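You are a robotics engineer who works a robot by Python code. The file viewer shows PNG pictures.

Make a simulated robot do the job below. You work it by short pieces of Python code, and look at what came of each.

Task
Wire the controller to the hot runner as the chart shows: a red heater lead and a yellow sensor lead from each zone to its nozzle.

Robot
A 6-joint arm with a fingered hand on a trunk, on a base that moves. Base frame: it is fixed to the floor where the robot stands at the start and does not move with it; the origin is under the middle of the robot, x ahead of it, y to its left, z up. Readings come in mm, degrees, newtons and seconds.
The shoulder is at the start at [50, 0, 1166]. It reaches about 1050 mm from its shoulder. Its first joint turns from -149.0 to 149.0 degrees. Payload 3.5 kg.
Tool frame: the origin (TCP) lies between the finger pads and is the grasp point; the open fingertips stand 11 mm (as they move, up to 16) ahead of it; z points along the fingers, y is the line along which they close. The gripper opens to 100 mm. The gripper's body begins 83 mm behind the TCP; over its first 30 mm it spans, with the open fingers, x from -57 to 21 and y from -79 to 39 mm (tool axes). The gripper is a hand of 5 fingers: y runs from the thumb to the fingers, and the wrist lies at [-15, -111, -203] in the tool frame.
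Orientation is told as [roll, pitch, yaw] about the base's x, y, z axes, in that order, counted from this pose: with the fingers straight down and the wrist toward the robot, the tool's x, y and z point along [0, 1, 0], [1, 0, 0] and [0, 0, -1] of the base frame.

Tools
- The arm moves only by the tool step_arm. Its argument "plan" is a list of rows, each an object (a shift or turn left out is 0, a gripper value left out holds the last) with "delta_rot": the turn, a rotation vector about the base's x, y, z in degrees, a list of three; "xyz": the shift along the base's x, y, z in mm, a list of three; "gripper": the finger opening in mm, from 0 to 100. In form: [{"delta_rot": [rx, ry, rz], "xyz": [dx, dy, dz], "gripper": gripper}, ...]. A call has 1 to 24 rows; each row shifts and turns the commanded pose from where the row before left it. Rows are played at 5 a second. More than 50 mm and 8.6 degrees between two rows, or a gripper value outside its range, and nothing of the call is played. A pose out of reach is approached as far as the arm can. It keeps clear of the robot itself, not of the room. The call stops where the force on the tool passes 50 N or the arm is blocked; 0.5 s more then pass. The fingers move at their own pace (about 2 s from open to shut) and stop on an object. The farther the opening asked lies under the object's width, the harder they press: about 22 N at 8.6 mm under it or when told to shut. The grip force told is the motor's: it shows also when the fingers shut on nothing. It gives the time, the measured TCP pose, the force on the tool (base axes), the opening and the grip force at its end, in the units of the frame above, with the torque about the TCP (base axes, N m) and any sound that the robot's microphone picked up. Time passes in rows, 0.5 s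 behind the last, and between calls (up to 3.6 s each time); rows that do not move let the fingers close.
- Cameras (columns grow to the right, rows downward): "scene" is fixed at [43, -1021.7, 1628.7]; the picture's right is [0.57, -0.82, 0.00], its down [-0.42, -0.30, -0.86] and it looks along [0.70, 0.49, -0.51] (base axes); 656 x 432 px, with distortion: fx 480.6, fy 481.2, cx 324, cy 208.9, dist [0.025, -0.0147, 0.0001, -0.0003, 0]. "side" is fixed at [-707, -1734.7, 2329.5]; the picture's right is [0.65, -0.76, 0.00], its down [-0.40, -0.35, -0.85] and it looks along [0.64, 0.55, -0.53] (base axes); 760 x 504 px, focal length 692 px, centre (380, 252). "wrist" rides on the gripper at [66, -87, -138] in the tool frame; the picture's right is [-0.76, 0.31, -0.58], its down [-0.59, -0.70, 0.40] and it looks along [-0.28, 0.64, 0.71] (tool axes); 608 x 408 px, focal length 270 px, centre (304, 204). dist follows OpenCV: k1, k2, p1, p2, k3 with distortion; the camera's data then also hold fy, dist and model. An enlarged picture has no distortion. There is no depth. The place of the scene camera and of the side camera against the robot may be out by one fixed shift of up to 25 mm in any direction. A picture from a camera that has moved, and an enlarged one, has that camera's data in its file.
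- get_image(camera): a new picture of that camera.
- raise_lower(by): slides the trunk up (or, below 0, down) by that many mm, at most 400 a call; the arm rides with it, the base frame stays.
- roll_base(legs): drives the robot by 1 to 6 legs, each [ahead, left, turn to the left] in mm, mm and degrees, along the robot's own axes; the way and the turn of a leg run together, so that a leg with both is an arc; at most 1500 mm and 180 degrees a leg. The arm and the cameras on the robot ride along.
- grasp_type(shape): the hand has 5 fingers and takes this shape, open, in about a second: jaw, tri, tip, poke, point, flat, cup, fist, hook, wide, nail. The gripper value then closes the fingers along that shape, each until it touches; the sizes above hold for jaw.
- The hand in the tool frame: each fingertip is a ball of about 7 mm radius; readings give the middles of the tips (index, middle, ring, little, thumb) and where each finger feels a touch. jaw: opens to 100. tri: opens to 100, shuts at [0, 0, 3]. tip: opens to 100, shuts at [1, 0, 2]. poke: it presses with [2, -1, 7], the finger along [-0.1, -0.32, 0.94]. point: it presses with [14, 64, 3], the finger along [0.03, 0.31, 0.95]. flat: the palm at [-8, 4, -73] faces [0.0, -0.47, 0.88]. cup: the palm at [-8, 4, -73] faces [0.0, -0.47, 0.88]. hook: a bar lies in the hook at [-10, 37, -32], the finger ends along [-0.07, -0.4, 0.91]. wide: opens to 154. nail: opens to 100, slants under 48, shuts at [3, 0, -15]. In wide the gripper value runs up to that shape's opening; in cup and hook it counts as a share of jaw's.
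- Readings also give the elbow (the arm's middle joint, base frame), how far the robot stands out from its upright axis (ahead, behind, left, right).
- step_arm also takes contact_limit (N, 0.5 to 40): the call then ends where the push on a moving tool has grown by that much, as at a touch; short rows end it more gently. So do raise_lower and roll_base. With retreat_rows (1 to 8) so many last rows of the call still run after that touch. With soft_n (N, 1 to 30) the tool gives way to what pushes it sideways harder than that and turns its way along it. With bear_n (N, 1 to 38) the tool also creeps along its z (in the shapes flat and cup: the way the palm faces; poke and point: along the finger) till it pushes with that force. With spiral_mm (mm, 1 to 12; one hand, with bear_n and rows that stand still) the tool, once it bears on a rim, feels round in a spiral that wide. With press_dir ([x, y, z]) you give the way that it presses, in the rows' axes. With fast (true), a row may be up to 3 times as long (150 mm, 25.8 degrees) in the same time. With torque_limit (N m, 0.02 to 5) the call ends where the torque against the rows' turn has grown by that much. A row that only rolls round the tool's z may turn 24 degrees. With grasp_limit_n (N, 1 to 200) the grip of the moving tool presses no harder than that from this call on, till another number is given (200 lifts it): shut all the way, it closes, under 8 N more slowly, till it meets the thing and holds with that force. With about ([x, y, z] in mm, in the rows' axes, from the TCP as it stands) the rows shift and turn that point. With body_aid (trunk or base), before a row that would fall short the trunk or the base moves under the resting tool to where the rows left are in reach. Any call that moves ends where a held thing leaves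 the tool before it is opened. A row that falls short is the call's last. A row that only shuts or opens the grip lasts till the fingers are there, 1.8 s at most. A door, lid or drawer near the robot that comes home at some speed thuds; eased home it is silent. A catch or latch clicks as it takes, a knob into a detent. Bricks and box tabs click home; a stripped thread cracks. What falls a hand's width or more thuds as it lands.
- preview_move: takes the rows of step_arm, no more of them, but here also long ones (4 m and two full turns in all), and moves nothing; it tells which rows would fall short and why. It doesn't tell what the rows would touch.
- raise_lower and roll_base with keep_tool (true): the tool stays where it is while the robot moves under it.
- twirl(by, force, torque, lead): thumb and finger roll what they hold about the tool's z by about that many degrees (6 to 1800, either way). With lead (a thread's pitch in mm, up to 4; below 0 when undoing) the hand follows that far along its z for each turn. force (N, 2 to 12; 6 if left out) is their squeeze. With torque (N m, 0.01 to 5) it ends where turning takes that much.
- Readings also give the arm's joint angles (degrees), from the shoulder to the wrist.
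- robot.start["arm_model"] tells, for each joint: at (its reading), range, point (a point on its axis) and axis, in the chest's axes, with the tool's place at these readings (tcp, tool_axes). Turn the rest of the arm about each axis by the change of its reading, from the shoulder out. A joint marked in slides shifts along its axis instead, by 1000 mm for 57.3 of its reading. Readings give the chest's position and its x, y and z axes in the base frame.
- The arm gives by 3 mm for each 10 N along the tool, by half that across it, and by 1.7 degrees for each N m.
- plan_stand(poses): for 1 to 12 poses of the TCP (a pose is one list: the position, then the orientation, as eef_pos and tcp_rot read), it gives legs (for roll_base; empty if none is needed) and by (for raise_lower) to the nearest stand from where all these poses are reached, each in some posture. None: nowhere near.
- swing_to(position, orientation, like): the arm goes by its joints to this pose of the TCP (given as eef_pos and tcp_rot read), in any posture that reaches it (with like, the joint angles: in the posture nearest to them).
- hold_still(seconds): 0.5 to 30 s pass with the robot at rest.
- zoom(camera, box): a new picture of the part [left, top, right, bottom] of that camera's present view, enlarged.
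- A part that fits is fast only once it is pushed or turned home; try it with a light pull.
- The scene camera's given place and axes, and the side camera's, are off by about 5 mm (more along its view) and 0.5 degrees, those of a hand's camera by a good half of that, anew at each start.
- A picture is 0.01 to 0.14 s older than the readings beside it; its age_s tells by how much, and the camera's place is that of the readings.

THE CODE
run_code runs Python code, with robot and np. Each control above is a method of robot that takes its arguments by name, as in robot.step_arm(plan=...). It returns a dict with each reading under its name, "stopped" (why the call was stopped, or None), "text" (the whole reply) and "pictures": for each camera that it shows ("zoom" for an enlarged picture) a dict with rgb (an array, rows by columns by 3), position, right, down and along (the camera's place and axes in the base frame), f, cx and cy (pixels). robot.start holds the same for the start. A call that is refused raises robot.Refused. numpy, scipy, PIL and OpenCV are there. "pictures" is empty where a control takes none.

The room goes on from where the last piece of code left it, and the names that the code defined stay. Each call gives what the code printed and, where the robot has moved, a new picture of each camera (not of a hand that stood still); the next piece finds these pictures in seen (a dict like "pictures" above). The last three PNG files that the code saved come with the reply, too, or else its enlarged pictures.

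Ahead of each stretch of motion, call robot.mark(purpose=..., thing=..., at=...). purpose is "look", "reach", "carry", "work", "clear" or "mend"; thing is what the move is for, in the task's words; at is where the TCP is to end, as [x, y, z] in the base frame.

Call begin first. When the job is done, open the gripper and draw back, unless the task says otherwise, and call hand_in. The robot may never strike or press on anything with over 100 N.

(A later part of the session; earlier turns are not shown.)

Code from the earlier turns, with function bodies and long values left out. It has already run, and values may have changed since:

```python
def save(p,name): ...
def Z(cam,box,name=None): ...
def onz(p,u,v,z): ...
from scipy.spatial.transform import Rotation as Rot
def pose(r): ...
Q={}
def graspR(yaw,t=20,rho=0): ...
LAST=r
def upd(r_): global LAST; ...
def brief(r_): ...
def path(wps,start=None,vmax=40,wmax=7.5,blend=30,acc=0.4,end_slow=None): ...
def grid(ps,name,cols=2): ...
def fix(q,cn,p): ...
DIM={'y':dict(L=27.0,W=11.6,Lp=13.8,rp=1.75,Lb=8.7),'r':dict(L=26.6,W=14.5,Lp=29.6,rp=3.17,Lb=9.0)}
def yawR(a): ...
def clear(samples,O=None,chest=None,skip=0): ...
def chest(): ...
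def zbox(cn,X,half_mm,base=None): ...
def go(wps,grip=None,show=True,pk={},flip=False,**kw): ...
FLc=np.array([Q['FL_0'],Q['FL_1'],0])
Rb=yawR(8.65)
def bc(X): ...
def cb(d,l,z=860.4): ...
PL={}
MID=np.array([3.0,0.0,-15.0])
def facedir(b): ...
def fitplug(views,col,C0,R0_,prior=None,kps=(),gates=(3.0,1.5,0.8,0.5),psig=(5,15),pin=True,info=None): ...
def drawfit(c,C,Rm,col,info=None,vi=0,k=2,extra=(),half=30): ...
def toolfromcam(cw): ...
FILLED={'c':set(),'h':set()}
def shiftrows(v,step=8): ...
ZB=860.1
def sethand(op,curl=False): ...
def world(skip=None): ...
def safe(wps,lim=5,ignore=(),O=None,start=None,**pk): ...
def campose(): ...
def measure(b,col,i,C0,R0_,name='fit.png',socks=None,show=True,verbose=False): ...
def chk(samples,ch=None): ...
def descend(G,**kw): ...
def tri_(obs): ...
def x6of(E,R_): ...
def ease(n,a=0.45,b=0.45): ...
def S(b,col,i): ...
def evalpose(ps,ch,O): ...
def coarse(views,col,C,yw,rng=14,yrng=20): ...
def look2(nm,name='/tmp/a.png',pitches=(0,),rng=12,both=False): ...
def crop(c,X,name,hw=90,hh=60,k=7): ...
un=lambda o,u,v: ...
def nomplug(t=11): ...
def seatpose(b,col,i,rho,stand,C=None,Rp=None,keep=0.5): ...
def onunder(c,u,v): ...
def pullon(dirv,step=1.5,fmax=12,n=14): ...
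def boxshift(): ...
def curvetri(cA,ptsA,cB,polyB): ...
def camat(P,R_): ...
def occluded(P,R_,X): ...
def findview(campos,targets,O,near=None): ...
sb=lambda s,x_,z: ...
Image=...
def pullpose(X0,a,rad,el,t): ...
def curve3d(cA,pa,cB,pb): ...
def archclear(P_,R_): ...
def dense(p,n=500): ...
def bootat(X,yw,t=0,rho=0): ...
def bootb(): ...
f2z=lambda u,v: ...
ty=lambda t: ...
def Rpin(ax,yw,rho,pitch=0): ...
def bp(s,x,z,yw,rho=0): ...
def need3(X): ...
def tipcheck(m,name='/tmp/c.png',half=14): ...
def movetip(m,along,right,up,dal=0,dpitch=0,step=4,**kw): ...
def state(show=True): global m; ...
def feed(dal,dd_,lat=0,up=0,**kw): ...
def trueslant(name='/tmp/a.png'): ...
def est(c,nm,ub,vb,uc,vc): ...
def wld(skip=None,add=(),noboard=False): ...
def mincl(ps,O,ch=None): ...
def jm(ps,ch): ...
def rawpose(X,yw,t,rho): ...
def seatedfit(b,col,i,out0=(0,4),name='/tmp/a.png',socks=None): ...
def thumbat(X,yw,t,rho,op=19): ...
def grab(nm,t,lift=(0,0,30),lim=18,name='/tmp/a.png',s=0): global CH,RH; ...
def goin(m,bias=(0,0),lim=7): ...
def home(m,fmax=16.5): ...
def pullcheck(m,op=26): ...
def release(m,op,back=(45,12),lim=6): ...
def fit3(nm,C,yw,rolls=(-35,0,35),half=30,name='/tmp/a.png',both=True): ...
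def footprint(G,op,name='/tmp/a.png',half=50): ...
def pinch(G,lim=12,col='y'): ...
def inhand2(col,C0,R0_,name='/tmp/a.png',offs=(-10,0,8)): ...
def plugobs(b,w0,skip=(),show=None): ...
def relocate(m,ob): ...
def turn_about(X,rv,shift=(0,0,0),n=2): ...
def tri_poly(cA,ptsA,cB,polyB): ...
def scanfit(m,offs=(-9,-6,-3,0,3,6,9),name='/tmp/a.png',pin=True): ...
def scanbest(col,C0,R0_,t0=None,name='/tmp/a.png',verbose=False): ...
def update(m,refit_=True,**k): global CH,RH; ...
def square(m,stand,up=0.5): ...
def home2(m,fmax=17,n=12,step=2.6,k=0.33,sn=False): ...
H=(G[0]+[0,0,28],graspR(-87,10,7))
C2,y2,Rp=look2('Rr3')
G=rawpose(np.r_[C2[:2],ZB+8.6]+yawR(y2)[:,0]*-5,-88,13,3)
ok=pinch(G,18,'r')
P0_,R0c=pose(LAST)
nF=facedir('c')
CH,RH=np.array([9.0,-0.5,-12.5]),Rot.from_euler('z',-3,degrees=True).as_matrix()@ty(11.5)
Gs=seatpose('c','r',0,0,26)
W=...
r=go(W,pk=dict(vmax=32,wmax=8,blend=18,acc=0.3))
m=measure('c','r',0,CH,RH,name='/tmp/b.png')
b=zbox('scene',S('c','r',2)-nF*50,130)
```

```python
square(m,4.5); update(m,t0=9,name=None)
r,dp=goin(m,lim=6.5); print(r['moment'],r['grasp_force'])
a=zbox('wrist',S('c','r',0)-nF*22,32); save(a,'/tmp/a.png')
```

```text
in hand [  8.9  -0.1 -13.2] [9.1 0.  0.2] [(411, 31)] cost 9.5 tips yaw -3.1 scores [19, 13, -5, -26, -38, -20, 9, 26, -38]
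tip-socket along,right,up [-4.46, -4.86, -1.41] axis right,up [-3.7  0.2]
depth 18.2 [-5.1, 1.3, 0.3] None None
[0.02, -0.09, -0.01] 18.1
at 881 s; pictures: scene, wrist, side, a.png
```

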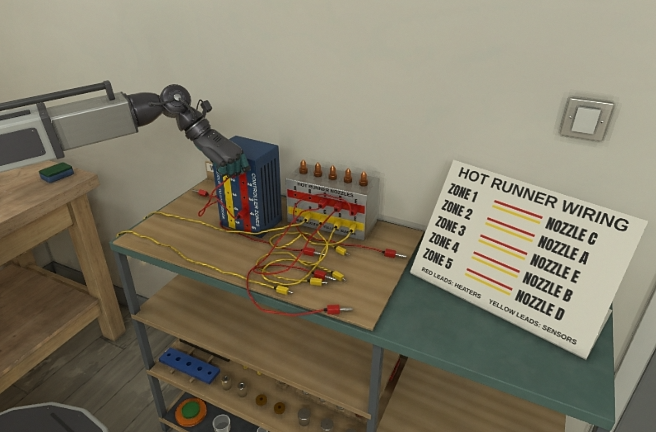

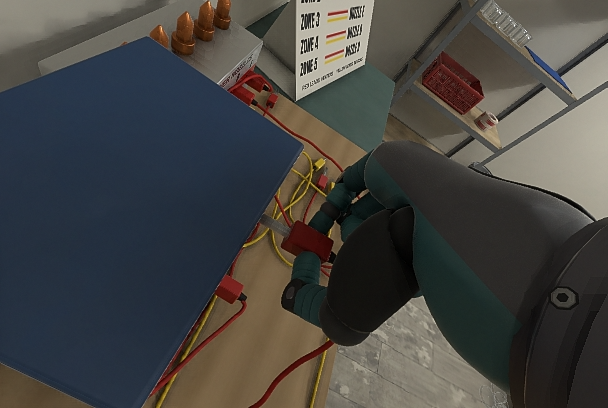

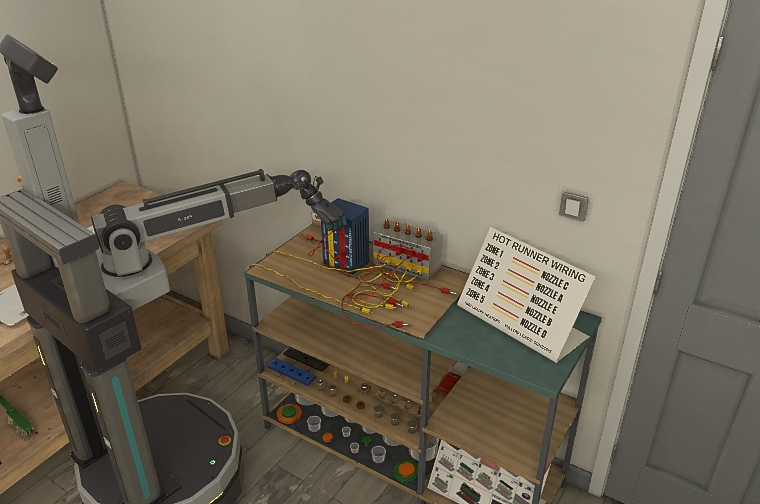

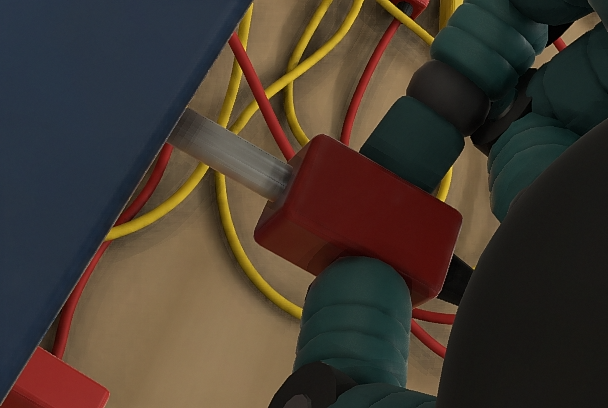

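```python
sn=home2(m,fmax=7.5,n=4,step=3)
a=zbox('wrist',S('c','r',0)-nF*22,32); b=zbox('scene',S('c','r',0),50); grid([a,b],'/tmp/a.png')
```

```text
depth 18.1 F along,right,up [-7.3, -0.7, 0.4] [-0.02, -0.11, -0.03] None
depth 18.4 F along,right,up [-6.7, -1.4, -0.4] [0.0, -0.13, -0.04] None
depth 17.5 F along,right,up [-8.7, -1.5, -0.5] [0.01, -0.1, -0.02] None
depth 17.4 F along,right,up [-9.3, -0.3, -0.5] [-0.05, -0.12, -0.05] None
at 883 s; pictures: scene, wrist, side, a.png
```

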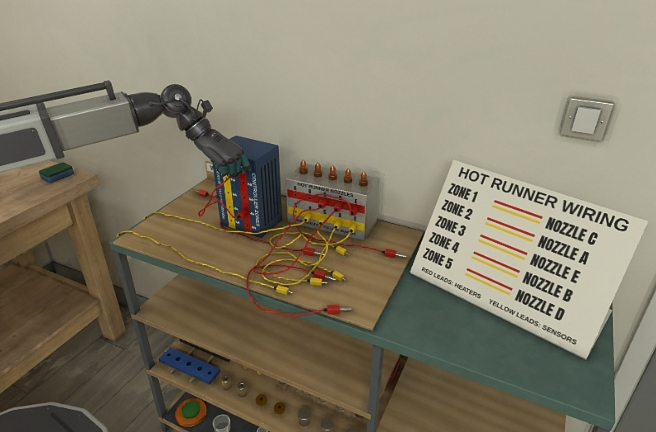

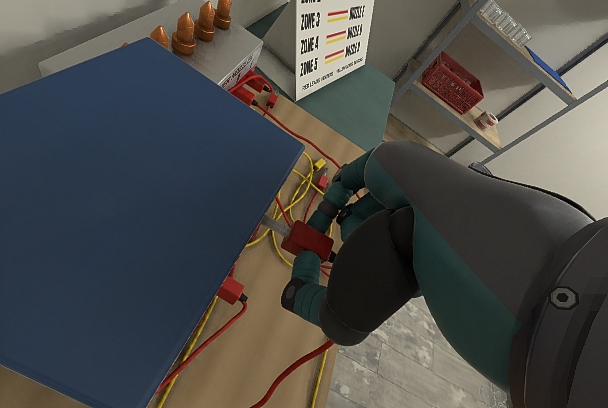

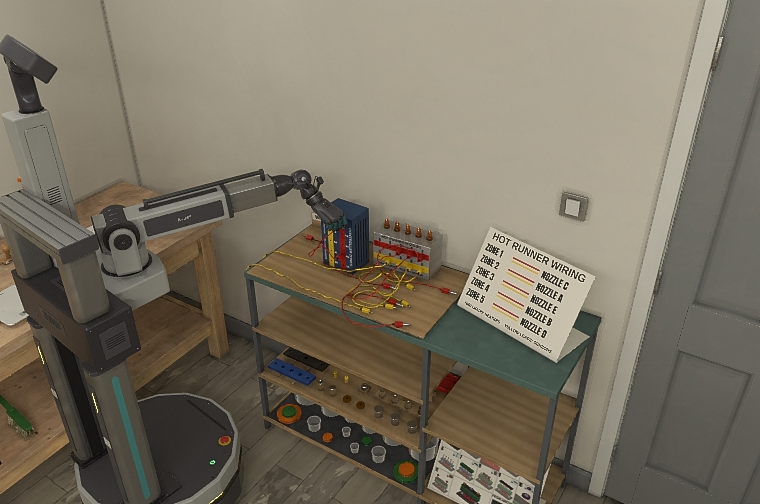

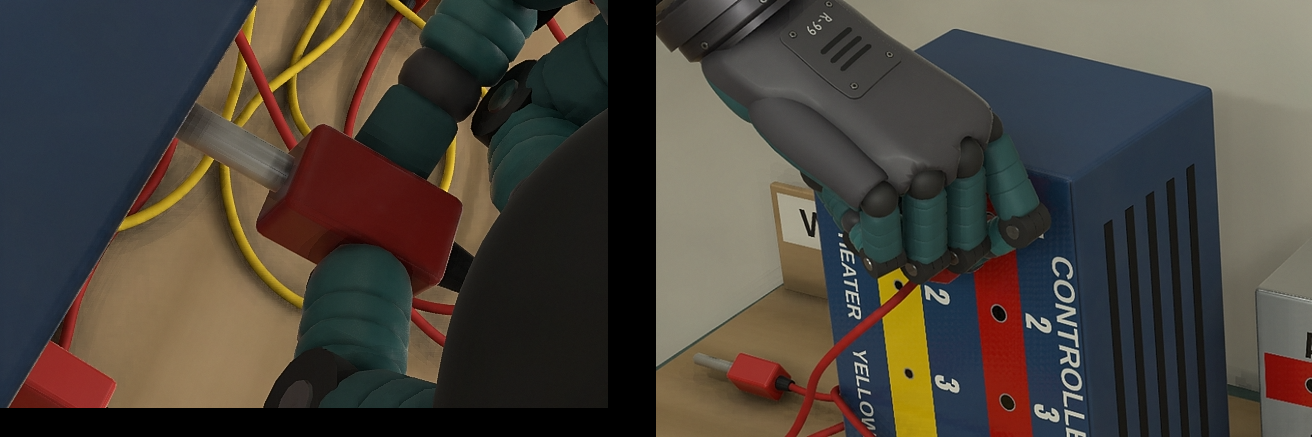

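```python
def insock(m,name='/tmp/a.png'):
    w0=robot.get_image(camera='wrist')['pictures']['wrist']; col=m['col']; dd=facedir(m['b']); U=yawR(Q[m['b']+'a'])[:,0]; L2=DIM[col]['L']/2
    Pc,Rc=toolfromcam(fix(Q,'wrist',w0)); C0=Pc+Rc@(m['C']-m['Rm'][:,0]*3); c=fix(Q,'wrist',zbox('wrist',C0+dd*6,26,w0)); res=[]
    for p in (-8,0,8):
        inf={}; R0p=Rc@m['Rm']@Rot.from_euler('y',p,degrees=True).as_matrix()
        C2,Rp,n=fitplug([c],col,C0,R0p,psig=(5,15),info=inf,gates=(5,3,1.5,0.8,0.5)); res.append((inf['cost']-0.15*n[0][0],C2,Rp,n,inf))
    _,C2,Rp,n,inf=min(res,key=lambda t:t[0]); A=Rp[:,0]; gap=(m['sock']-C2)@dd-L2; Xm=C2+A*((m['sock']-C2)@dd)/(A@dd)-m['sock']
    print('gap',round(gap,1),'slant right,up',np.degrees([A@U,A[2]]).round(1),'axis at mouth right,up',np.round([Xm@U,Xm[2]],1),'in hand',(Rc.T@(C2-Pc)).round(1),n,round(inf['cost'],1))
    grid([drawfit(c,C2,Rp,col,inf,k=1,half=34)],name,cols=1); return C2,Rp,gap
C2,Rp,gap=insock(m)
```

```text
gap 17.4 slant right,up [-5.9  1.1] axis at mouth right,up [0.7 1.3] in hand [  3.7  -0.2 -13.6] [(347, 21)] 14.1
at 883 s; pictures: a.png
```

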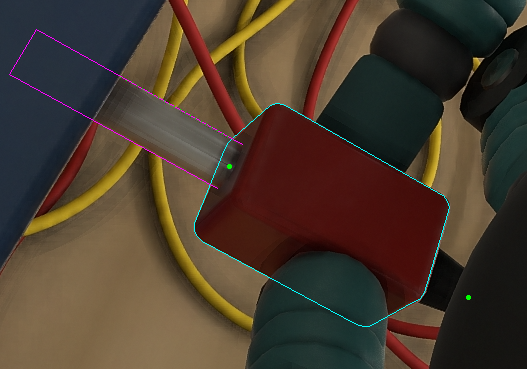

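```python
off=campose()[0]-pose(LAST)[0]
r=upd(robot.step_arm(plan=turn_about(m['sock']-off,[0,0,-5.5],shift=-nF*1.0))); print(r['force'],r['moment'])
sn=home2(m,fmax=7.8,n=4,step=3)
C2,Rp,gap=insock(m)
```

```text
[-2.3, -0.5, -0.7] [-0.01, 0.0, 0.0]
depth 20.6 F along,right,up [-2.6, 0.0, -1.0] [0.01, -0.07, -0.01] None
depth 22.5 F along,right,up [-4.0, -0.5, -0.9] [0.01, -0.08, -0.01] None
depth 24.7 F along,right,up [-6.2, 1.0, -0.7] [0.04, -0.05, 0.01] None
depth 26.9 F along,right,up [-7.6, 1.1, -0.4] [0.01, -0.08, 0.01] None
gap 10.0 slant right,up [-1.1  0.8] axis at mouth right,up [0.2 1. ] in hand [  4.3   0.2 -13.6] [(388, 6)] 8.0
at 887 s; pictures: scene, wrist, side, a.png
```

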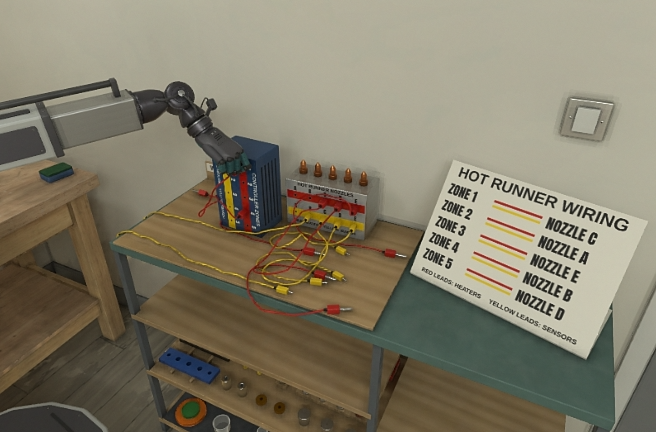

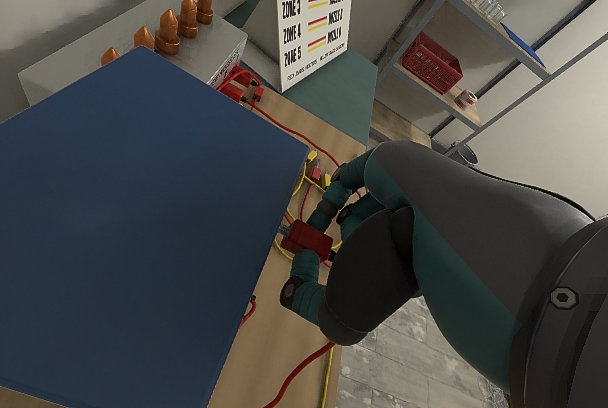

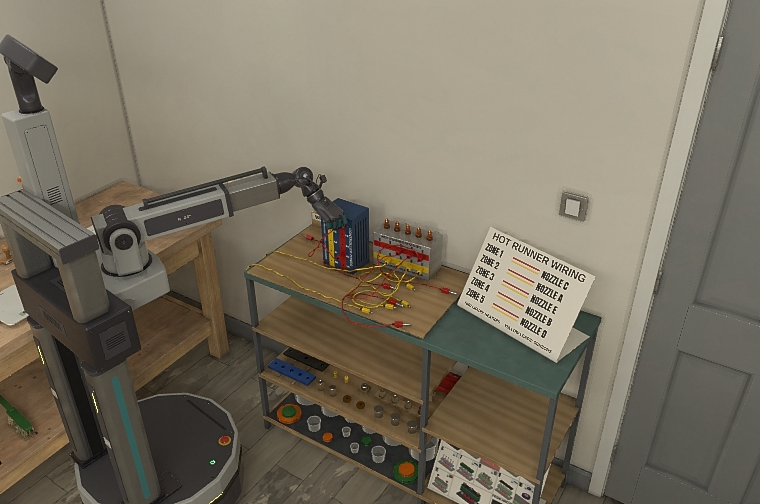

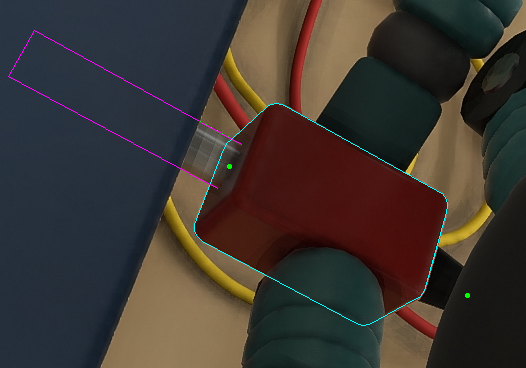

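```python
r=upd(robot.step_arm(plan=[{'xyz':[float(x) for x in -nF*3]},{'gripper':28}])); sethand(28); PARK={('c','r',0):10.0}; FILLED['c'].add(('r',0))
robot.mark(purpose='clear',thing='parked plug',at=[float(x) for x in pose(LAST)[0]-nF*50+[0,0,22]])
r=upd(robot.step_arm(plan=shiftrows(-nF*12+[0,0,14],9)+shiftrows(-nF*36+[0,0,8],18))); print(r['force'],r['stopped'])
a=Z('scene',[225,205,375,305]); Image.fromarray(np.asarray(a['rgb'])).resize((1312,874),Image.LANCZOS).save('/tmp/a.png'); ca=fix(Q,'scene',a)
a=zbox('side',cb(170,430,880),110); Image.fromarray(np.asarray(a['rgb'])).resize((1140,756),Image.LANCZOS).save('/tmp/b.png')
```

```text
[-0.4, 0.5, 0.0] None
at 891 s; pictures: scene, wrist, side, a.png, b.png
```

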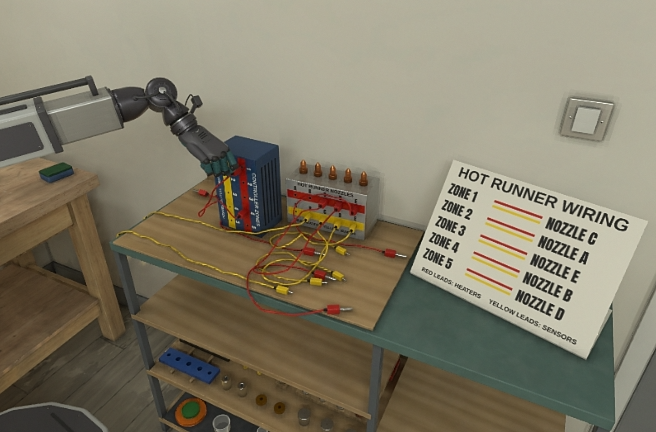

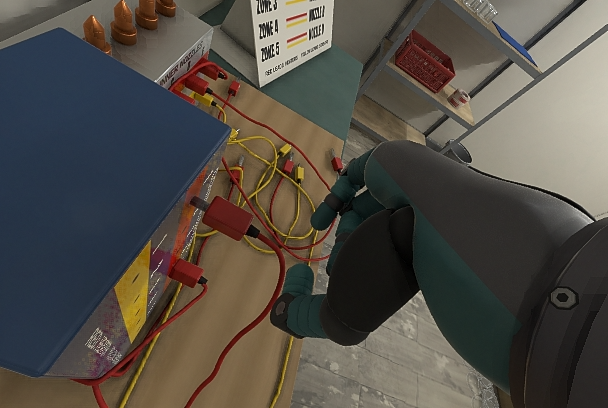

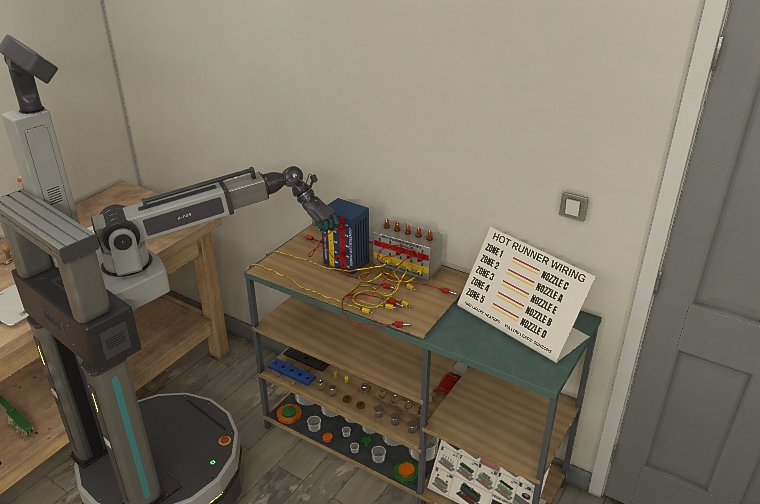

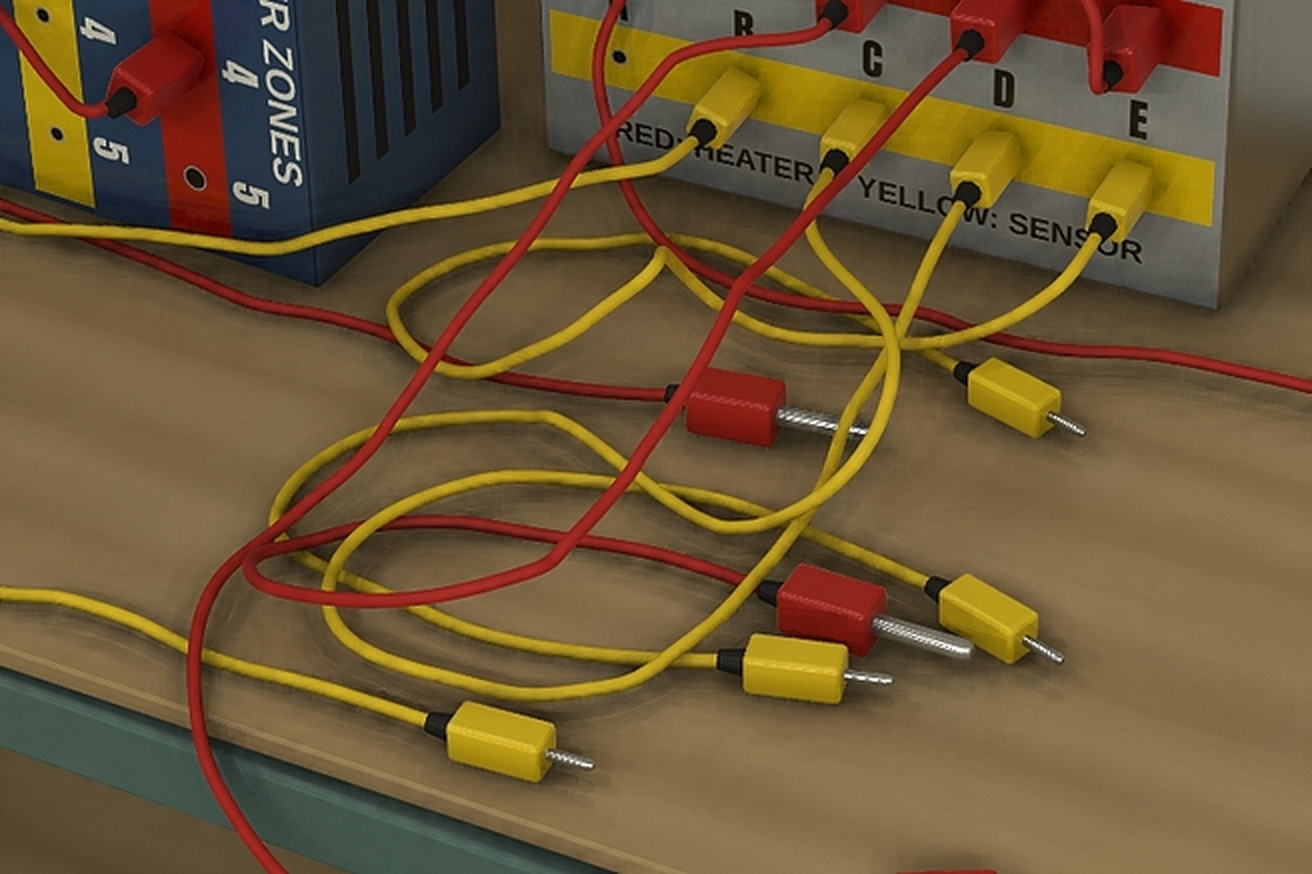

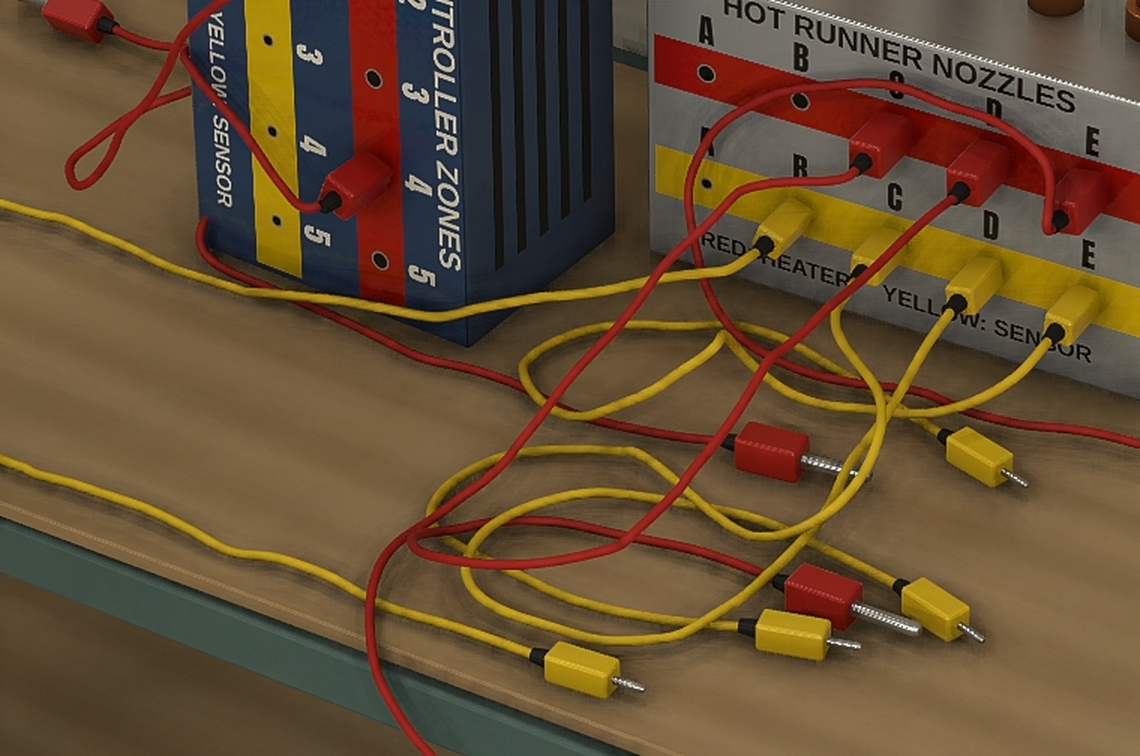

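```python
A_=onz(ca,305/2,312/2,862.5); B_=onz(ca,365/2,327/2,862.5); print(bc(A_),bc(B_)); Xc=(A_+B_)/2; ywc=np.degrees(np.arctan2(*(A_-B_)[1::-1])); print(Xc,ywc)
sethand(16); G=rawpose(np.r_[Xc[:2],ZB+6.6],96,13,0); H=(G[0]+[-6,-4,42],G[1]); print(evalpose([G,H],chest()[0],wld('Rr4',noboard=True)))
P0_,R0c=pose(LAST)
W=[(P0_+[-12,-25,-5],graspR(20,12,0)),(cb(112,385,1010),graspR(62,13,0)),(cb(145,385,940),graspR(92,13,0)),H]
safe(W,vmax=32,wmax=8.4,blend=15,lim=4)
robot.mark(purpose='reach',thing='red heater lead for zone 2',at=[float(x) for x in G[0]])
r=go(W,grip=16,pk=dict(vmax=32,wmax=8.4,blend=15),show=False); print(r['force'],r.get('touch'))
footprint(G,16,half=45)
```

```text
[173.4 370. ] [174.9 391.2]
[ 838.7 -272.2  862.5] 102.77753099671584
(39, np.float64(3.6), 29, (10.6, 'c', 3), array([ 38., -66., -54.]))
rows 14 [] {'c': (14.0, 12, 3)}
[0.5, -0.2, -0.1] None
tip z 6.5
tip z 6.1
at 894 s; pictures: scene, wrist, side, a.png
```

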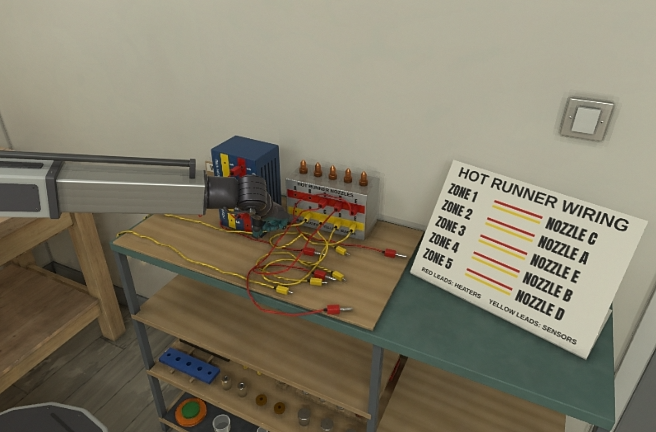

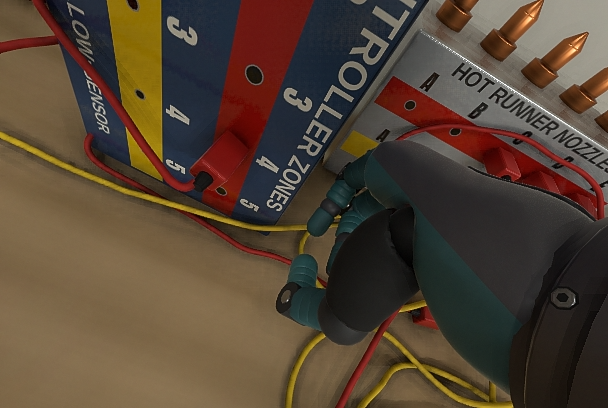

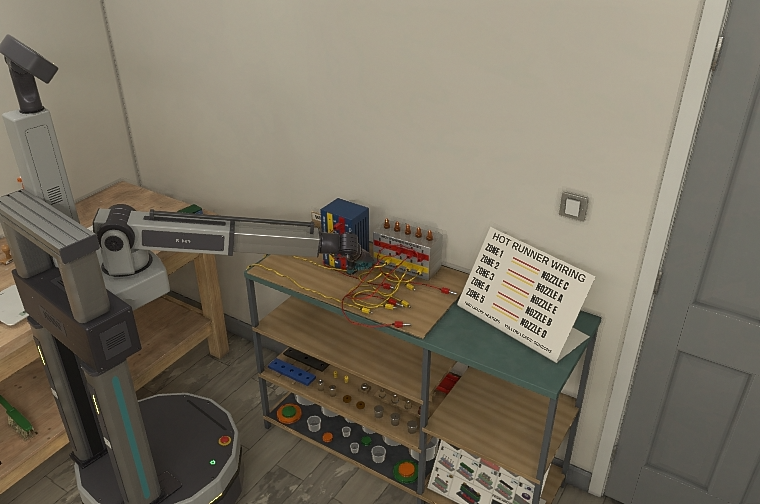

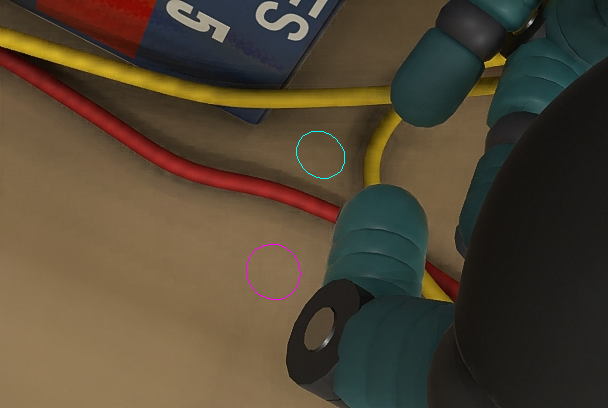

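```python
cw=fix(Q,'wrist',robot.get_image(camera='wrist')['pictures']['wrist'])
for e,X_ in tri_poly(ca,[(200/2,240/2),(280/2,248/2),(340/2,231/2),(400/2,218/2),(460/2,209/2)],cw,[(150,197),(200,213),(235,223),(260,228),(305,228),(340,222)]):
    print(round(e,1),bc(X_).round(),round(X_[2]-ZB))
for v in ((3.2,15.3,-14.4),(2.7,-15.5,-15)): print(bc(G[0]+G[1]@np.array(v)).round())
```

```text
0.1 [180. 327.] 13
0.1 [185. 354.] 14
0.1 [190. 374.] 24
0.0 [198. 391.] 29
0.1 [210. 406.] 30
[189. 381.]
[159. 380.]
at 894 s; pictures: none, as the robot has not moved
```

```python
dB=Rb[:,0]; Pc,Rc,Pn,Rn=campose(); off=Pc-Pn; G=(G[0]-dB*3,G[1])
r=go([(G[0]-off-dB*8+[0,0,22],G[1]),(G[0]-off-dB*6+[0,0,7],G[1]),(G[0]-off+[0,0,0.5],G[1])],pk=dict(vmax=8,wmax=3,blend=3),show=False); print(r['force'],r.get('touch'))
ok=pinch(G,8)
a=zbox('wrist',Xc,40); save(a,'/tmp/a.png')
```

```text
[-2.2, 0.8, 3.0] [[-1.6, 13.7, -7.5], None, None, None, [-1.2, -16.6, -7.7]]
err [-0.9 -0.   0.4]
closed 7.5 [0.0, -0.9, 2.9] [None, None, None, None, [-1.1, -11.6, -7.9]] [5.5, 8.9, -16.3] [2.5, -11.3, -16.3]
at 897 s; pictures: scene, wrist, side, a.png
```

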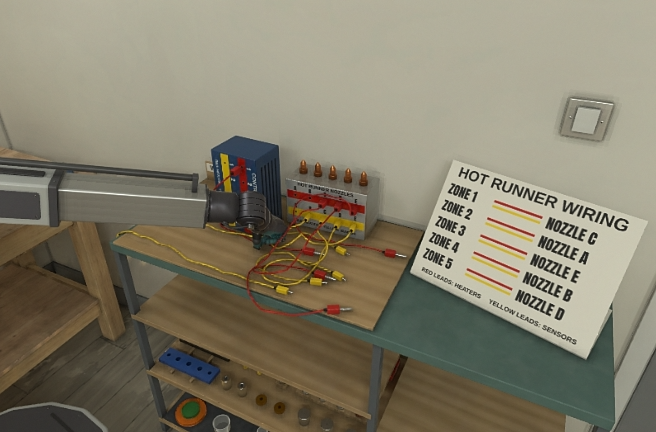

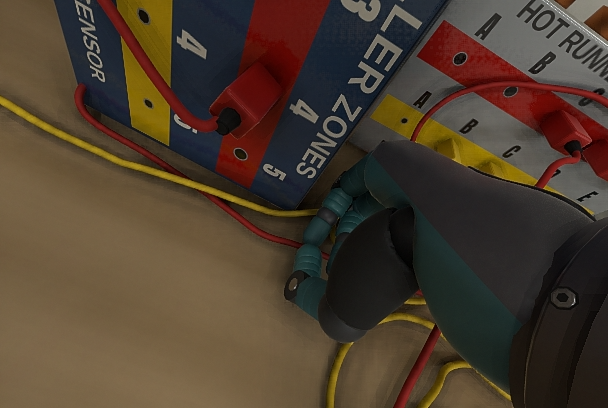

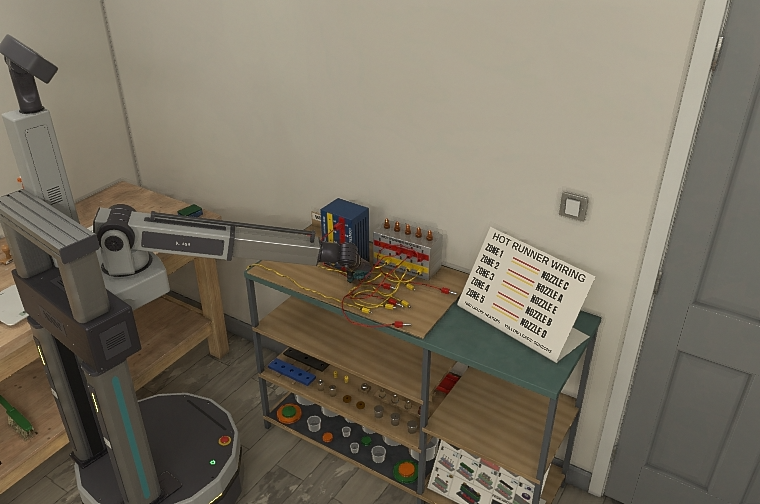

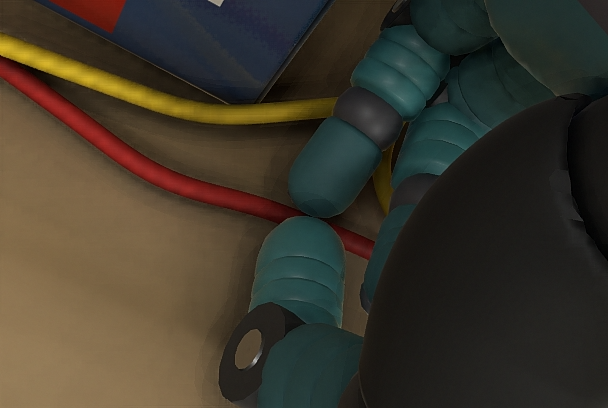

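```python
r=upd(robot.step_arm(plan=[{'gripper':0},{},{}],grasp_limit_n=12)); print(r['grip_width'],r['grasp_force'],r['force'],r.get('touch'),r['fingertips'])
robot.mark(purpose='carry',thing='red heater lead for zone 2',at=[float(x) for x in cb(85,60,ZB)])
r=upd(robot.step_arm(plan=[{'xyz':[float(x) for x in -dB*4+[0,0,4]]},{'xyz':[float(x) for x in -dB*9+[0,0,4]]},{'xyz':[float(x) for x in -dB*10+[0,0,2]]}])); print(r['grip_width'],r['grasp_force'],r['force'],r.get('touch'))
a=zbox('wrist',pose(LAST)[0]+[0,0,10],45); b=zbox('scene',cb(160,430,870),80); grid([a,b],'/tmp/a.png')
```

```text
0.1 12.0 [-0.1, -0.1, 1.8] None [[5.0, 2.7, -17.4], [-9.3, -14.0, -36.6], [-23.3, -18.0, -45.0], [-31.7, -17.4, -52.9], [2.2, -8.2, -16.5]]
0.1 5.9 [0.4, 0.4, 0.1] None
at 900 s; pictures: scene, wrist, side, a.png
```

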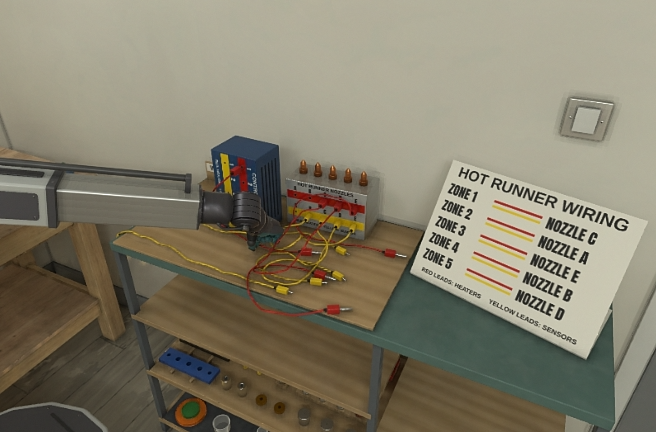

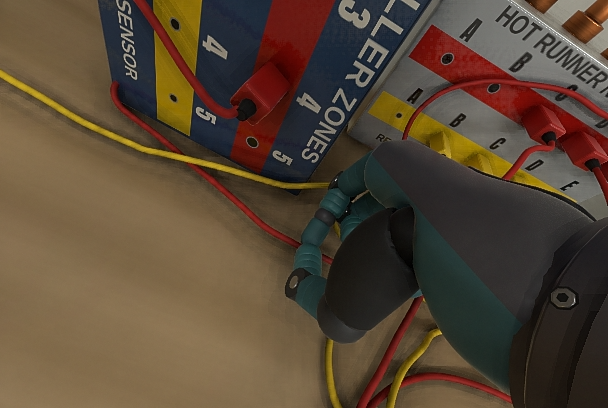

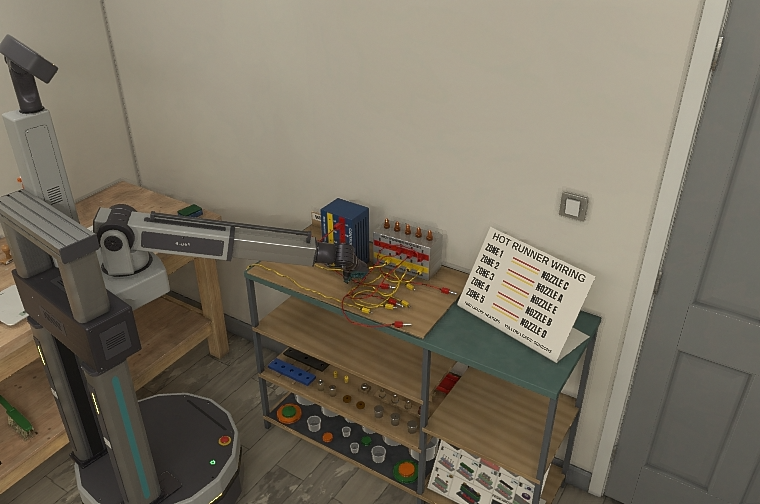

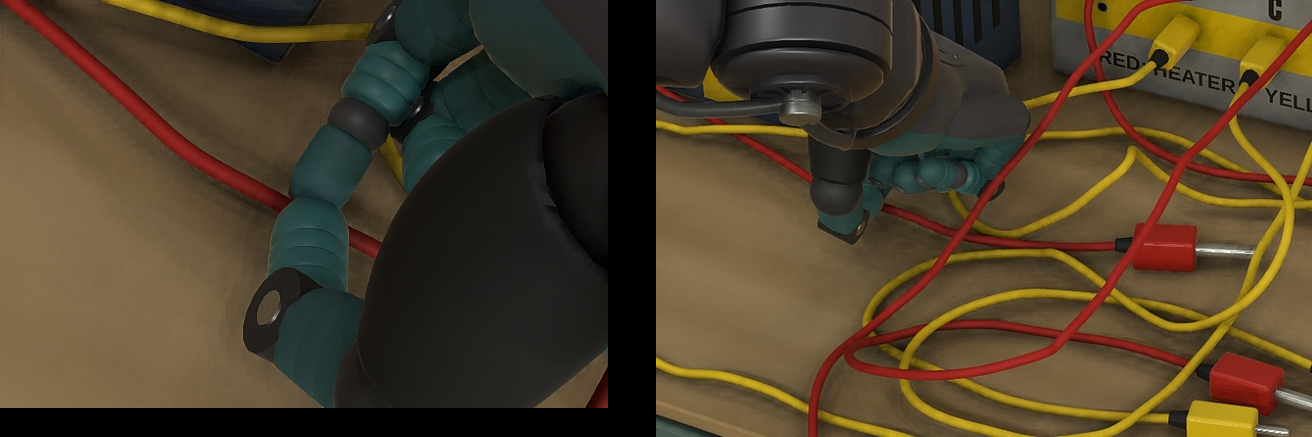

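```python
import inspect
ps={c:robot.get_image(camera=c)['pictures'][c] for c in ['scene','side','wrist']}
save(ps['wrist'],'w.png')
z1=zbox('scene',cb(150,450,880),260); save(z1,'s.png')
z2=zbox('side',cb(150,400,900),330); save(z2,'d.png')
brief(LAST)
print(FLc,Rb)
```

```text
stopped: None | t: 899.7 | eef_pos: [812.7, -275.6, 861.4] | tcp_rot: [13.2, 0.2, 6.2] | force: [0.4, 0.4, 0.1] | moment: [-0.01, -0.01, 0.02] | grip_width: 0.1 | grasp_force: 5.9 | fingertips: [[5.0, 2.7, -17.4], [-7.2, -15.2, -47.9], [-23.0, -19.5, -53.9], [-31.8, -17.4, -62.4], [2.9, -8.3, -15.9]] | joint angles: [42.1, 77.5, 0.0, 14.4, 39.0, -64.8, -57.0] | joints allow a turn about the tool's z of: [140.0, -40.0]
[609.2  77.9   0. ] [[ 1.  -0.2  0. ]
 [ 0.2  1.   0. ]
 [ 0.   0.   1. ]]
at 900 s; pictures: w.png, s.png, d.png
```

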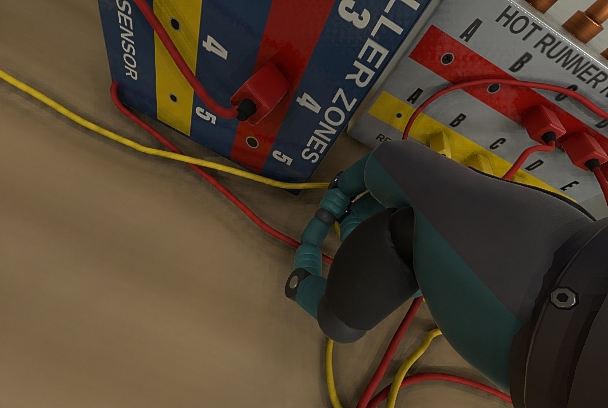

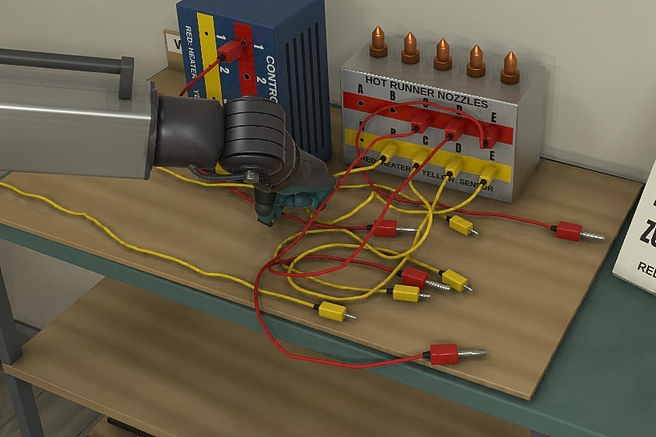

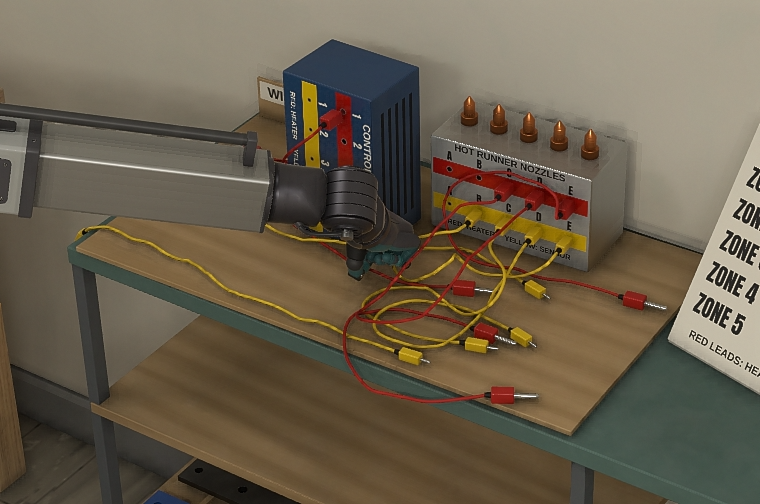

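```python
z1=zbox('scene',cb(160,450,865),90); save(z1,'s.png')
z2=zbox('side',cb(160,450,865),110); save(z2,'d.png')
z3=Z('wrist',[250,250,490,408]); save(z3,'w.png')
print(bc(pose(LAST)[0]+pose(LAST)[1]@MID), MID)
```

```text
[148.  380.6] [  3.   0. -15.]
at 900 s; pictures: s.png, d.png, w.png
```

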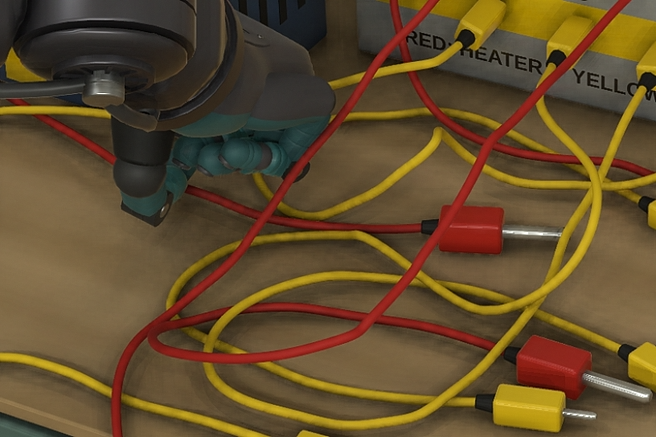

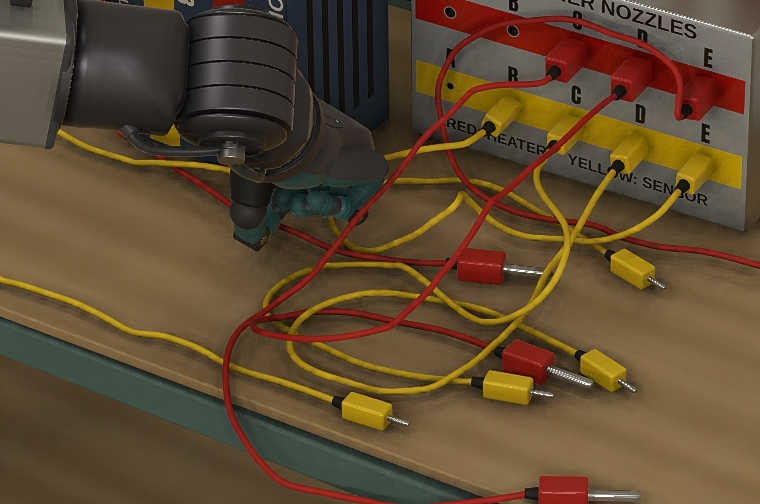

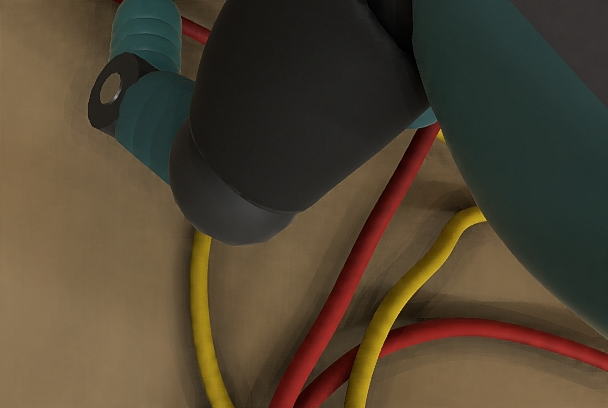

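```python
P0,Rn=pose(LAST)
def tipat(d,l,h,R_): 
    return cb(d,l,ZB+h)-R_@MID,R_
W=[tipat(118,350,22,Rn),tipat(88,290,30,Rn),tipat(76,240,32,Rn)]
sm=path(W,vmax=14,blend=25); print(len(sm),chk(sm),clear(sm,world()))
W2=[tipat(72,170,32,Rn),tipat(85,60,22,Rn)]
sm2=path(W2,start=W[-1],vmax=14,blend=25); print(len(sm2),chk(sm2),clear(sm2,world()))
print(FILLED,PARK)
```

```text
14 [] {'c': (7.3, 1, 4), 'board': (10.1, 0, 3), 'cr3': (12.2, 5, 4), 'cr3b': (7.8, 6, 4)}
15 [(13, 3, np.float64(-0.1)), (14, 3, np.float64(-0.2))] {'board': (14.8, 14, 3)}
{'c': {('r', 3), ('r', 0)}, 'h': {('y', 2), ('r', 2), ('r', 3), ('r', 4), ('y', 3), ('y', 4), ('y', 1)}} {('c', 'r', 0): 10.0}
at 900 s; pictures: none, as the robot has not moved
```

```python
W=[tipat(114,352,22,Rn),tipat(86,290,30,Rn),tipat(76,235,30,Rn)]
robot.mark(purpose='carry',thing='red heater lead (zone 2), by its cord',at=[float(x) for x in W[-1][0]])
r=go(W,pk=dict(vmax=14,blend=25))
z1=zbox('scene',cb(130,380,870),170); save(z1,'s.png')
z2=zbox('side',cb(130,330,870),220); save(z2,'d.png')
```

```text
stopped: None | t: 903.4 | eef_pos: [716.8, -142.5, 874.4] | tcp_rot: [13.1, 0.0, 6.1] | force: [0.7, -0.6, 0.3] | moment: [0.01, -0.02, 0.02] | grip_width: 0.1 | grasp_force: 5.4 | fingertips: [[5.0, 2.7, -17.4], [-7.5, -17.2, -47.8], [-23.3, -19.1, -53.8], [-31.8, -17.4, -62.4], [2.9, -8.3, -15.9]] | joint angles: [38.5, 75.3, 0.0, 5.4, 39.1, -60.9, -55.4] | joints allow a turn about the tool's z of: [170.0, -100.0]
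at 904 s; pictures: scene, wrist, side, s.png, d.png
```

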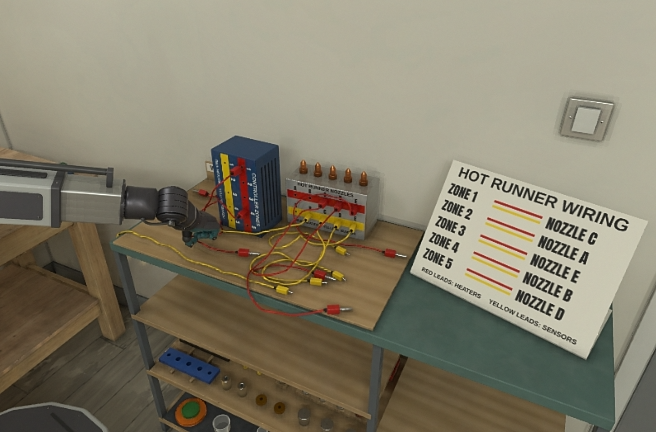

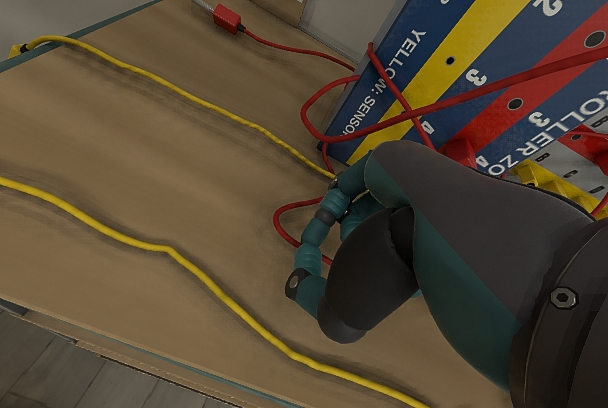

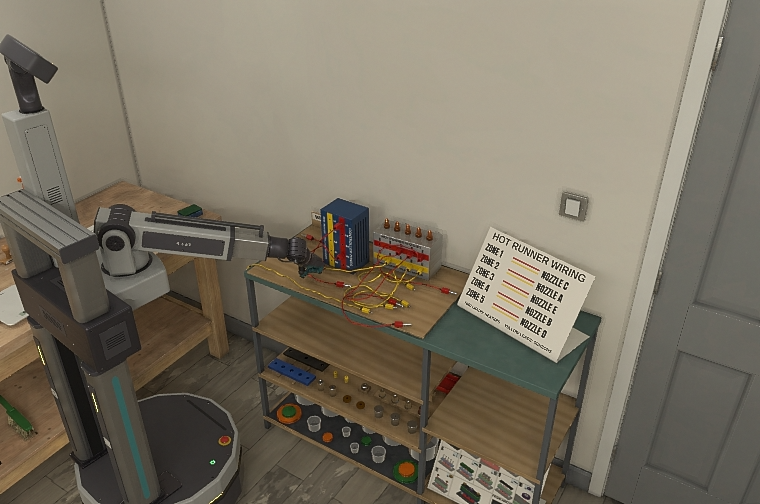

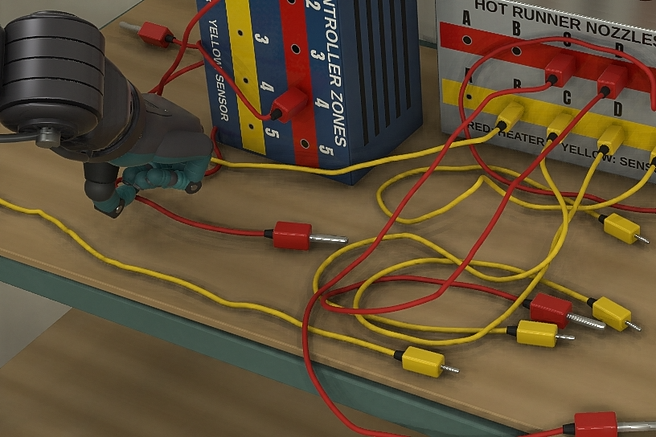

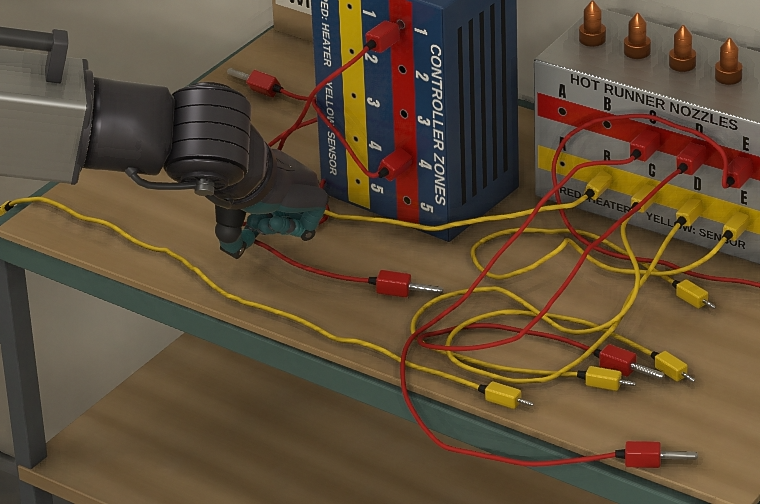

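```python
W=[tipat(70,170,30,Rn),tipat(76,110,24,Rn),tipat(86,62,14,Rn)]
sm=path(W,vmax=14,blend=25); print(len(sm),chk(sm),clear(sm,world()),chest())
for nm in ['Rr4']: print(PL.get(nm))
c=fix(Q,'scene',z1); X=onz(c,292,236,ZB+8); print(bc(X))
```

```text
15 [] {'board': (6.8, 14, 3)} (array([ 129.5,  130.5, 1213.8]), np.float64(-0.034377463582554155))
(array([ 868.3, -405.3,  868.1]), np.float64(-70.89326149867662))
[101.7 366.2]
at 904 s; pictures: none, as the robot has not moved
```

```python
W=[tipat(70,170,30,Rn),tipat(76,110,24,Rn),tipat(88,58,14,Rn)]
robot.mark(purpose='carry',thing='red heater lead (zone 2), by its cord',at=[float(x) for x in W[-1][0]])
r=go(W,pk=dict(vmax=14,blend=25,end_slow=0.2))
z1=zbox('scene',cb(120,170,870),150); save(z1,'s.png')
z2=zbox('side',cb(120,170,870),200); save(z2,'d.png')
```

```text
stopped: None | t: 907.1 | eef_pos: [706.0, 32.9, 857.8] | tcp_rot: [13.1, 0.1, 6.2] | force: [-0.5, 0.4, -0.2] | moment: [0.0, -0.04, -0.02] | grip_width: 0.1 | grasp_force: 11.9 | fingertips: [[5.3, 3.9, -15.1], [-8.4, -15.9, -48.2], [-23.4, -19.4, -55.0], [-32.3, -16.9, -63.2], [3.5, -6.3, -16.7]] | joint angles: [21.8, 70.5, 0.0, 0.3, 37.0, -47.3, -43.6] | joints allow a turn about the tool's z of: [0.0, -130.0]
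at 907 s; pictures: scene, wrist, side, s.png, d.png
```

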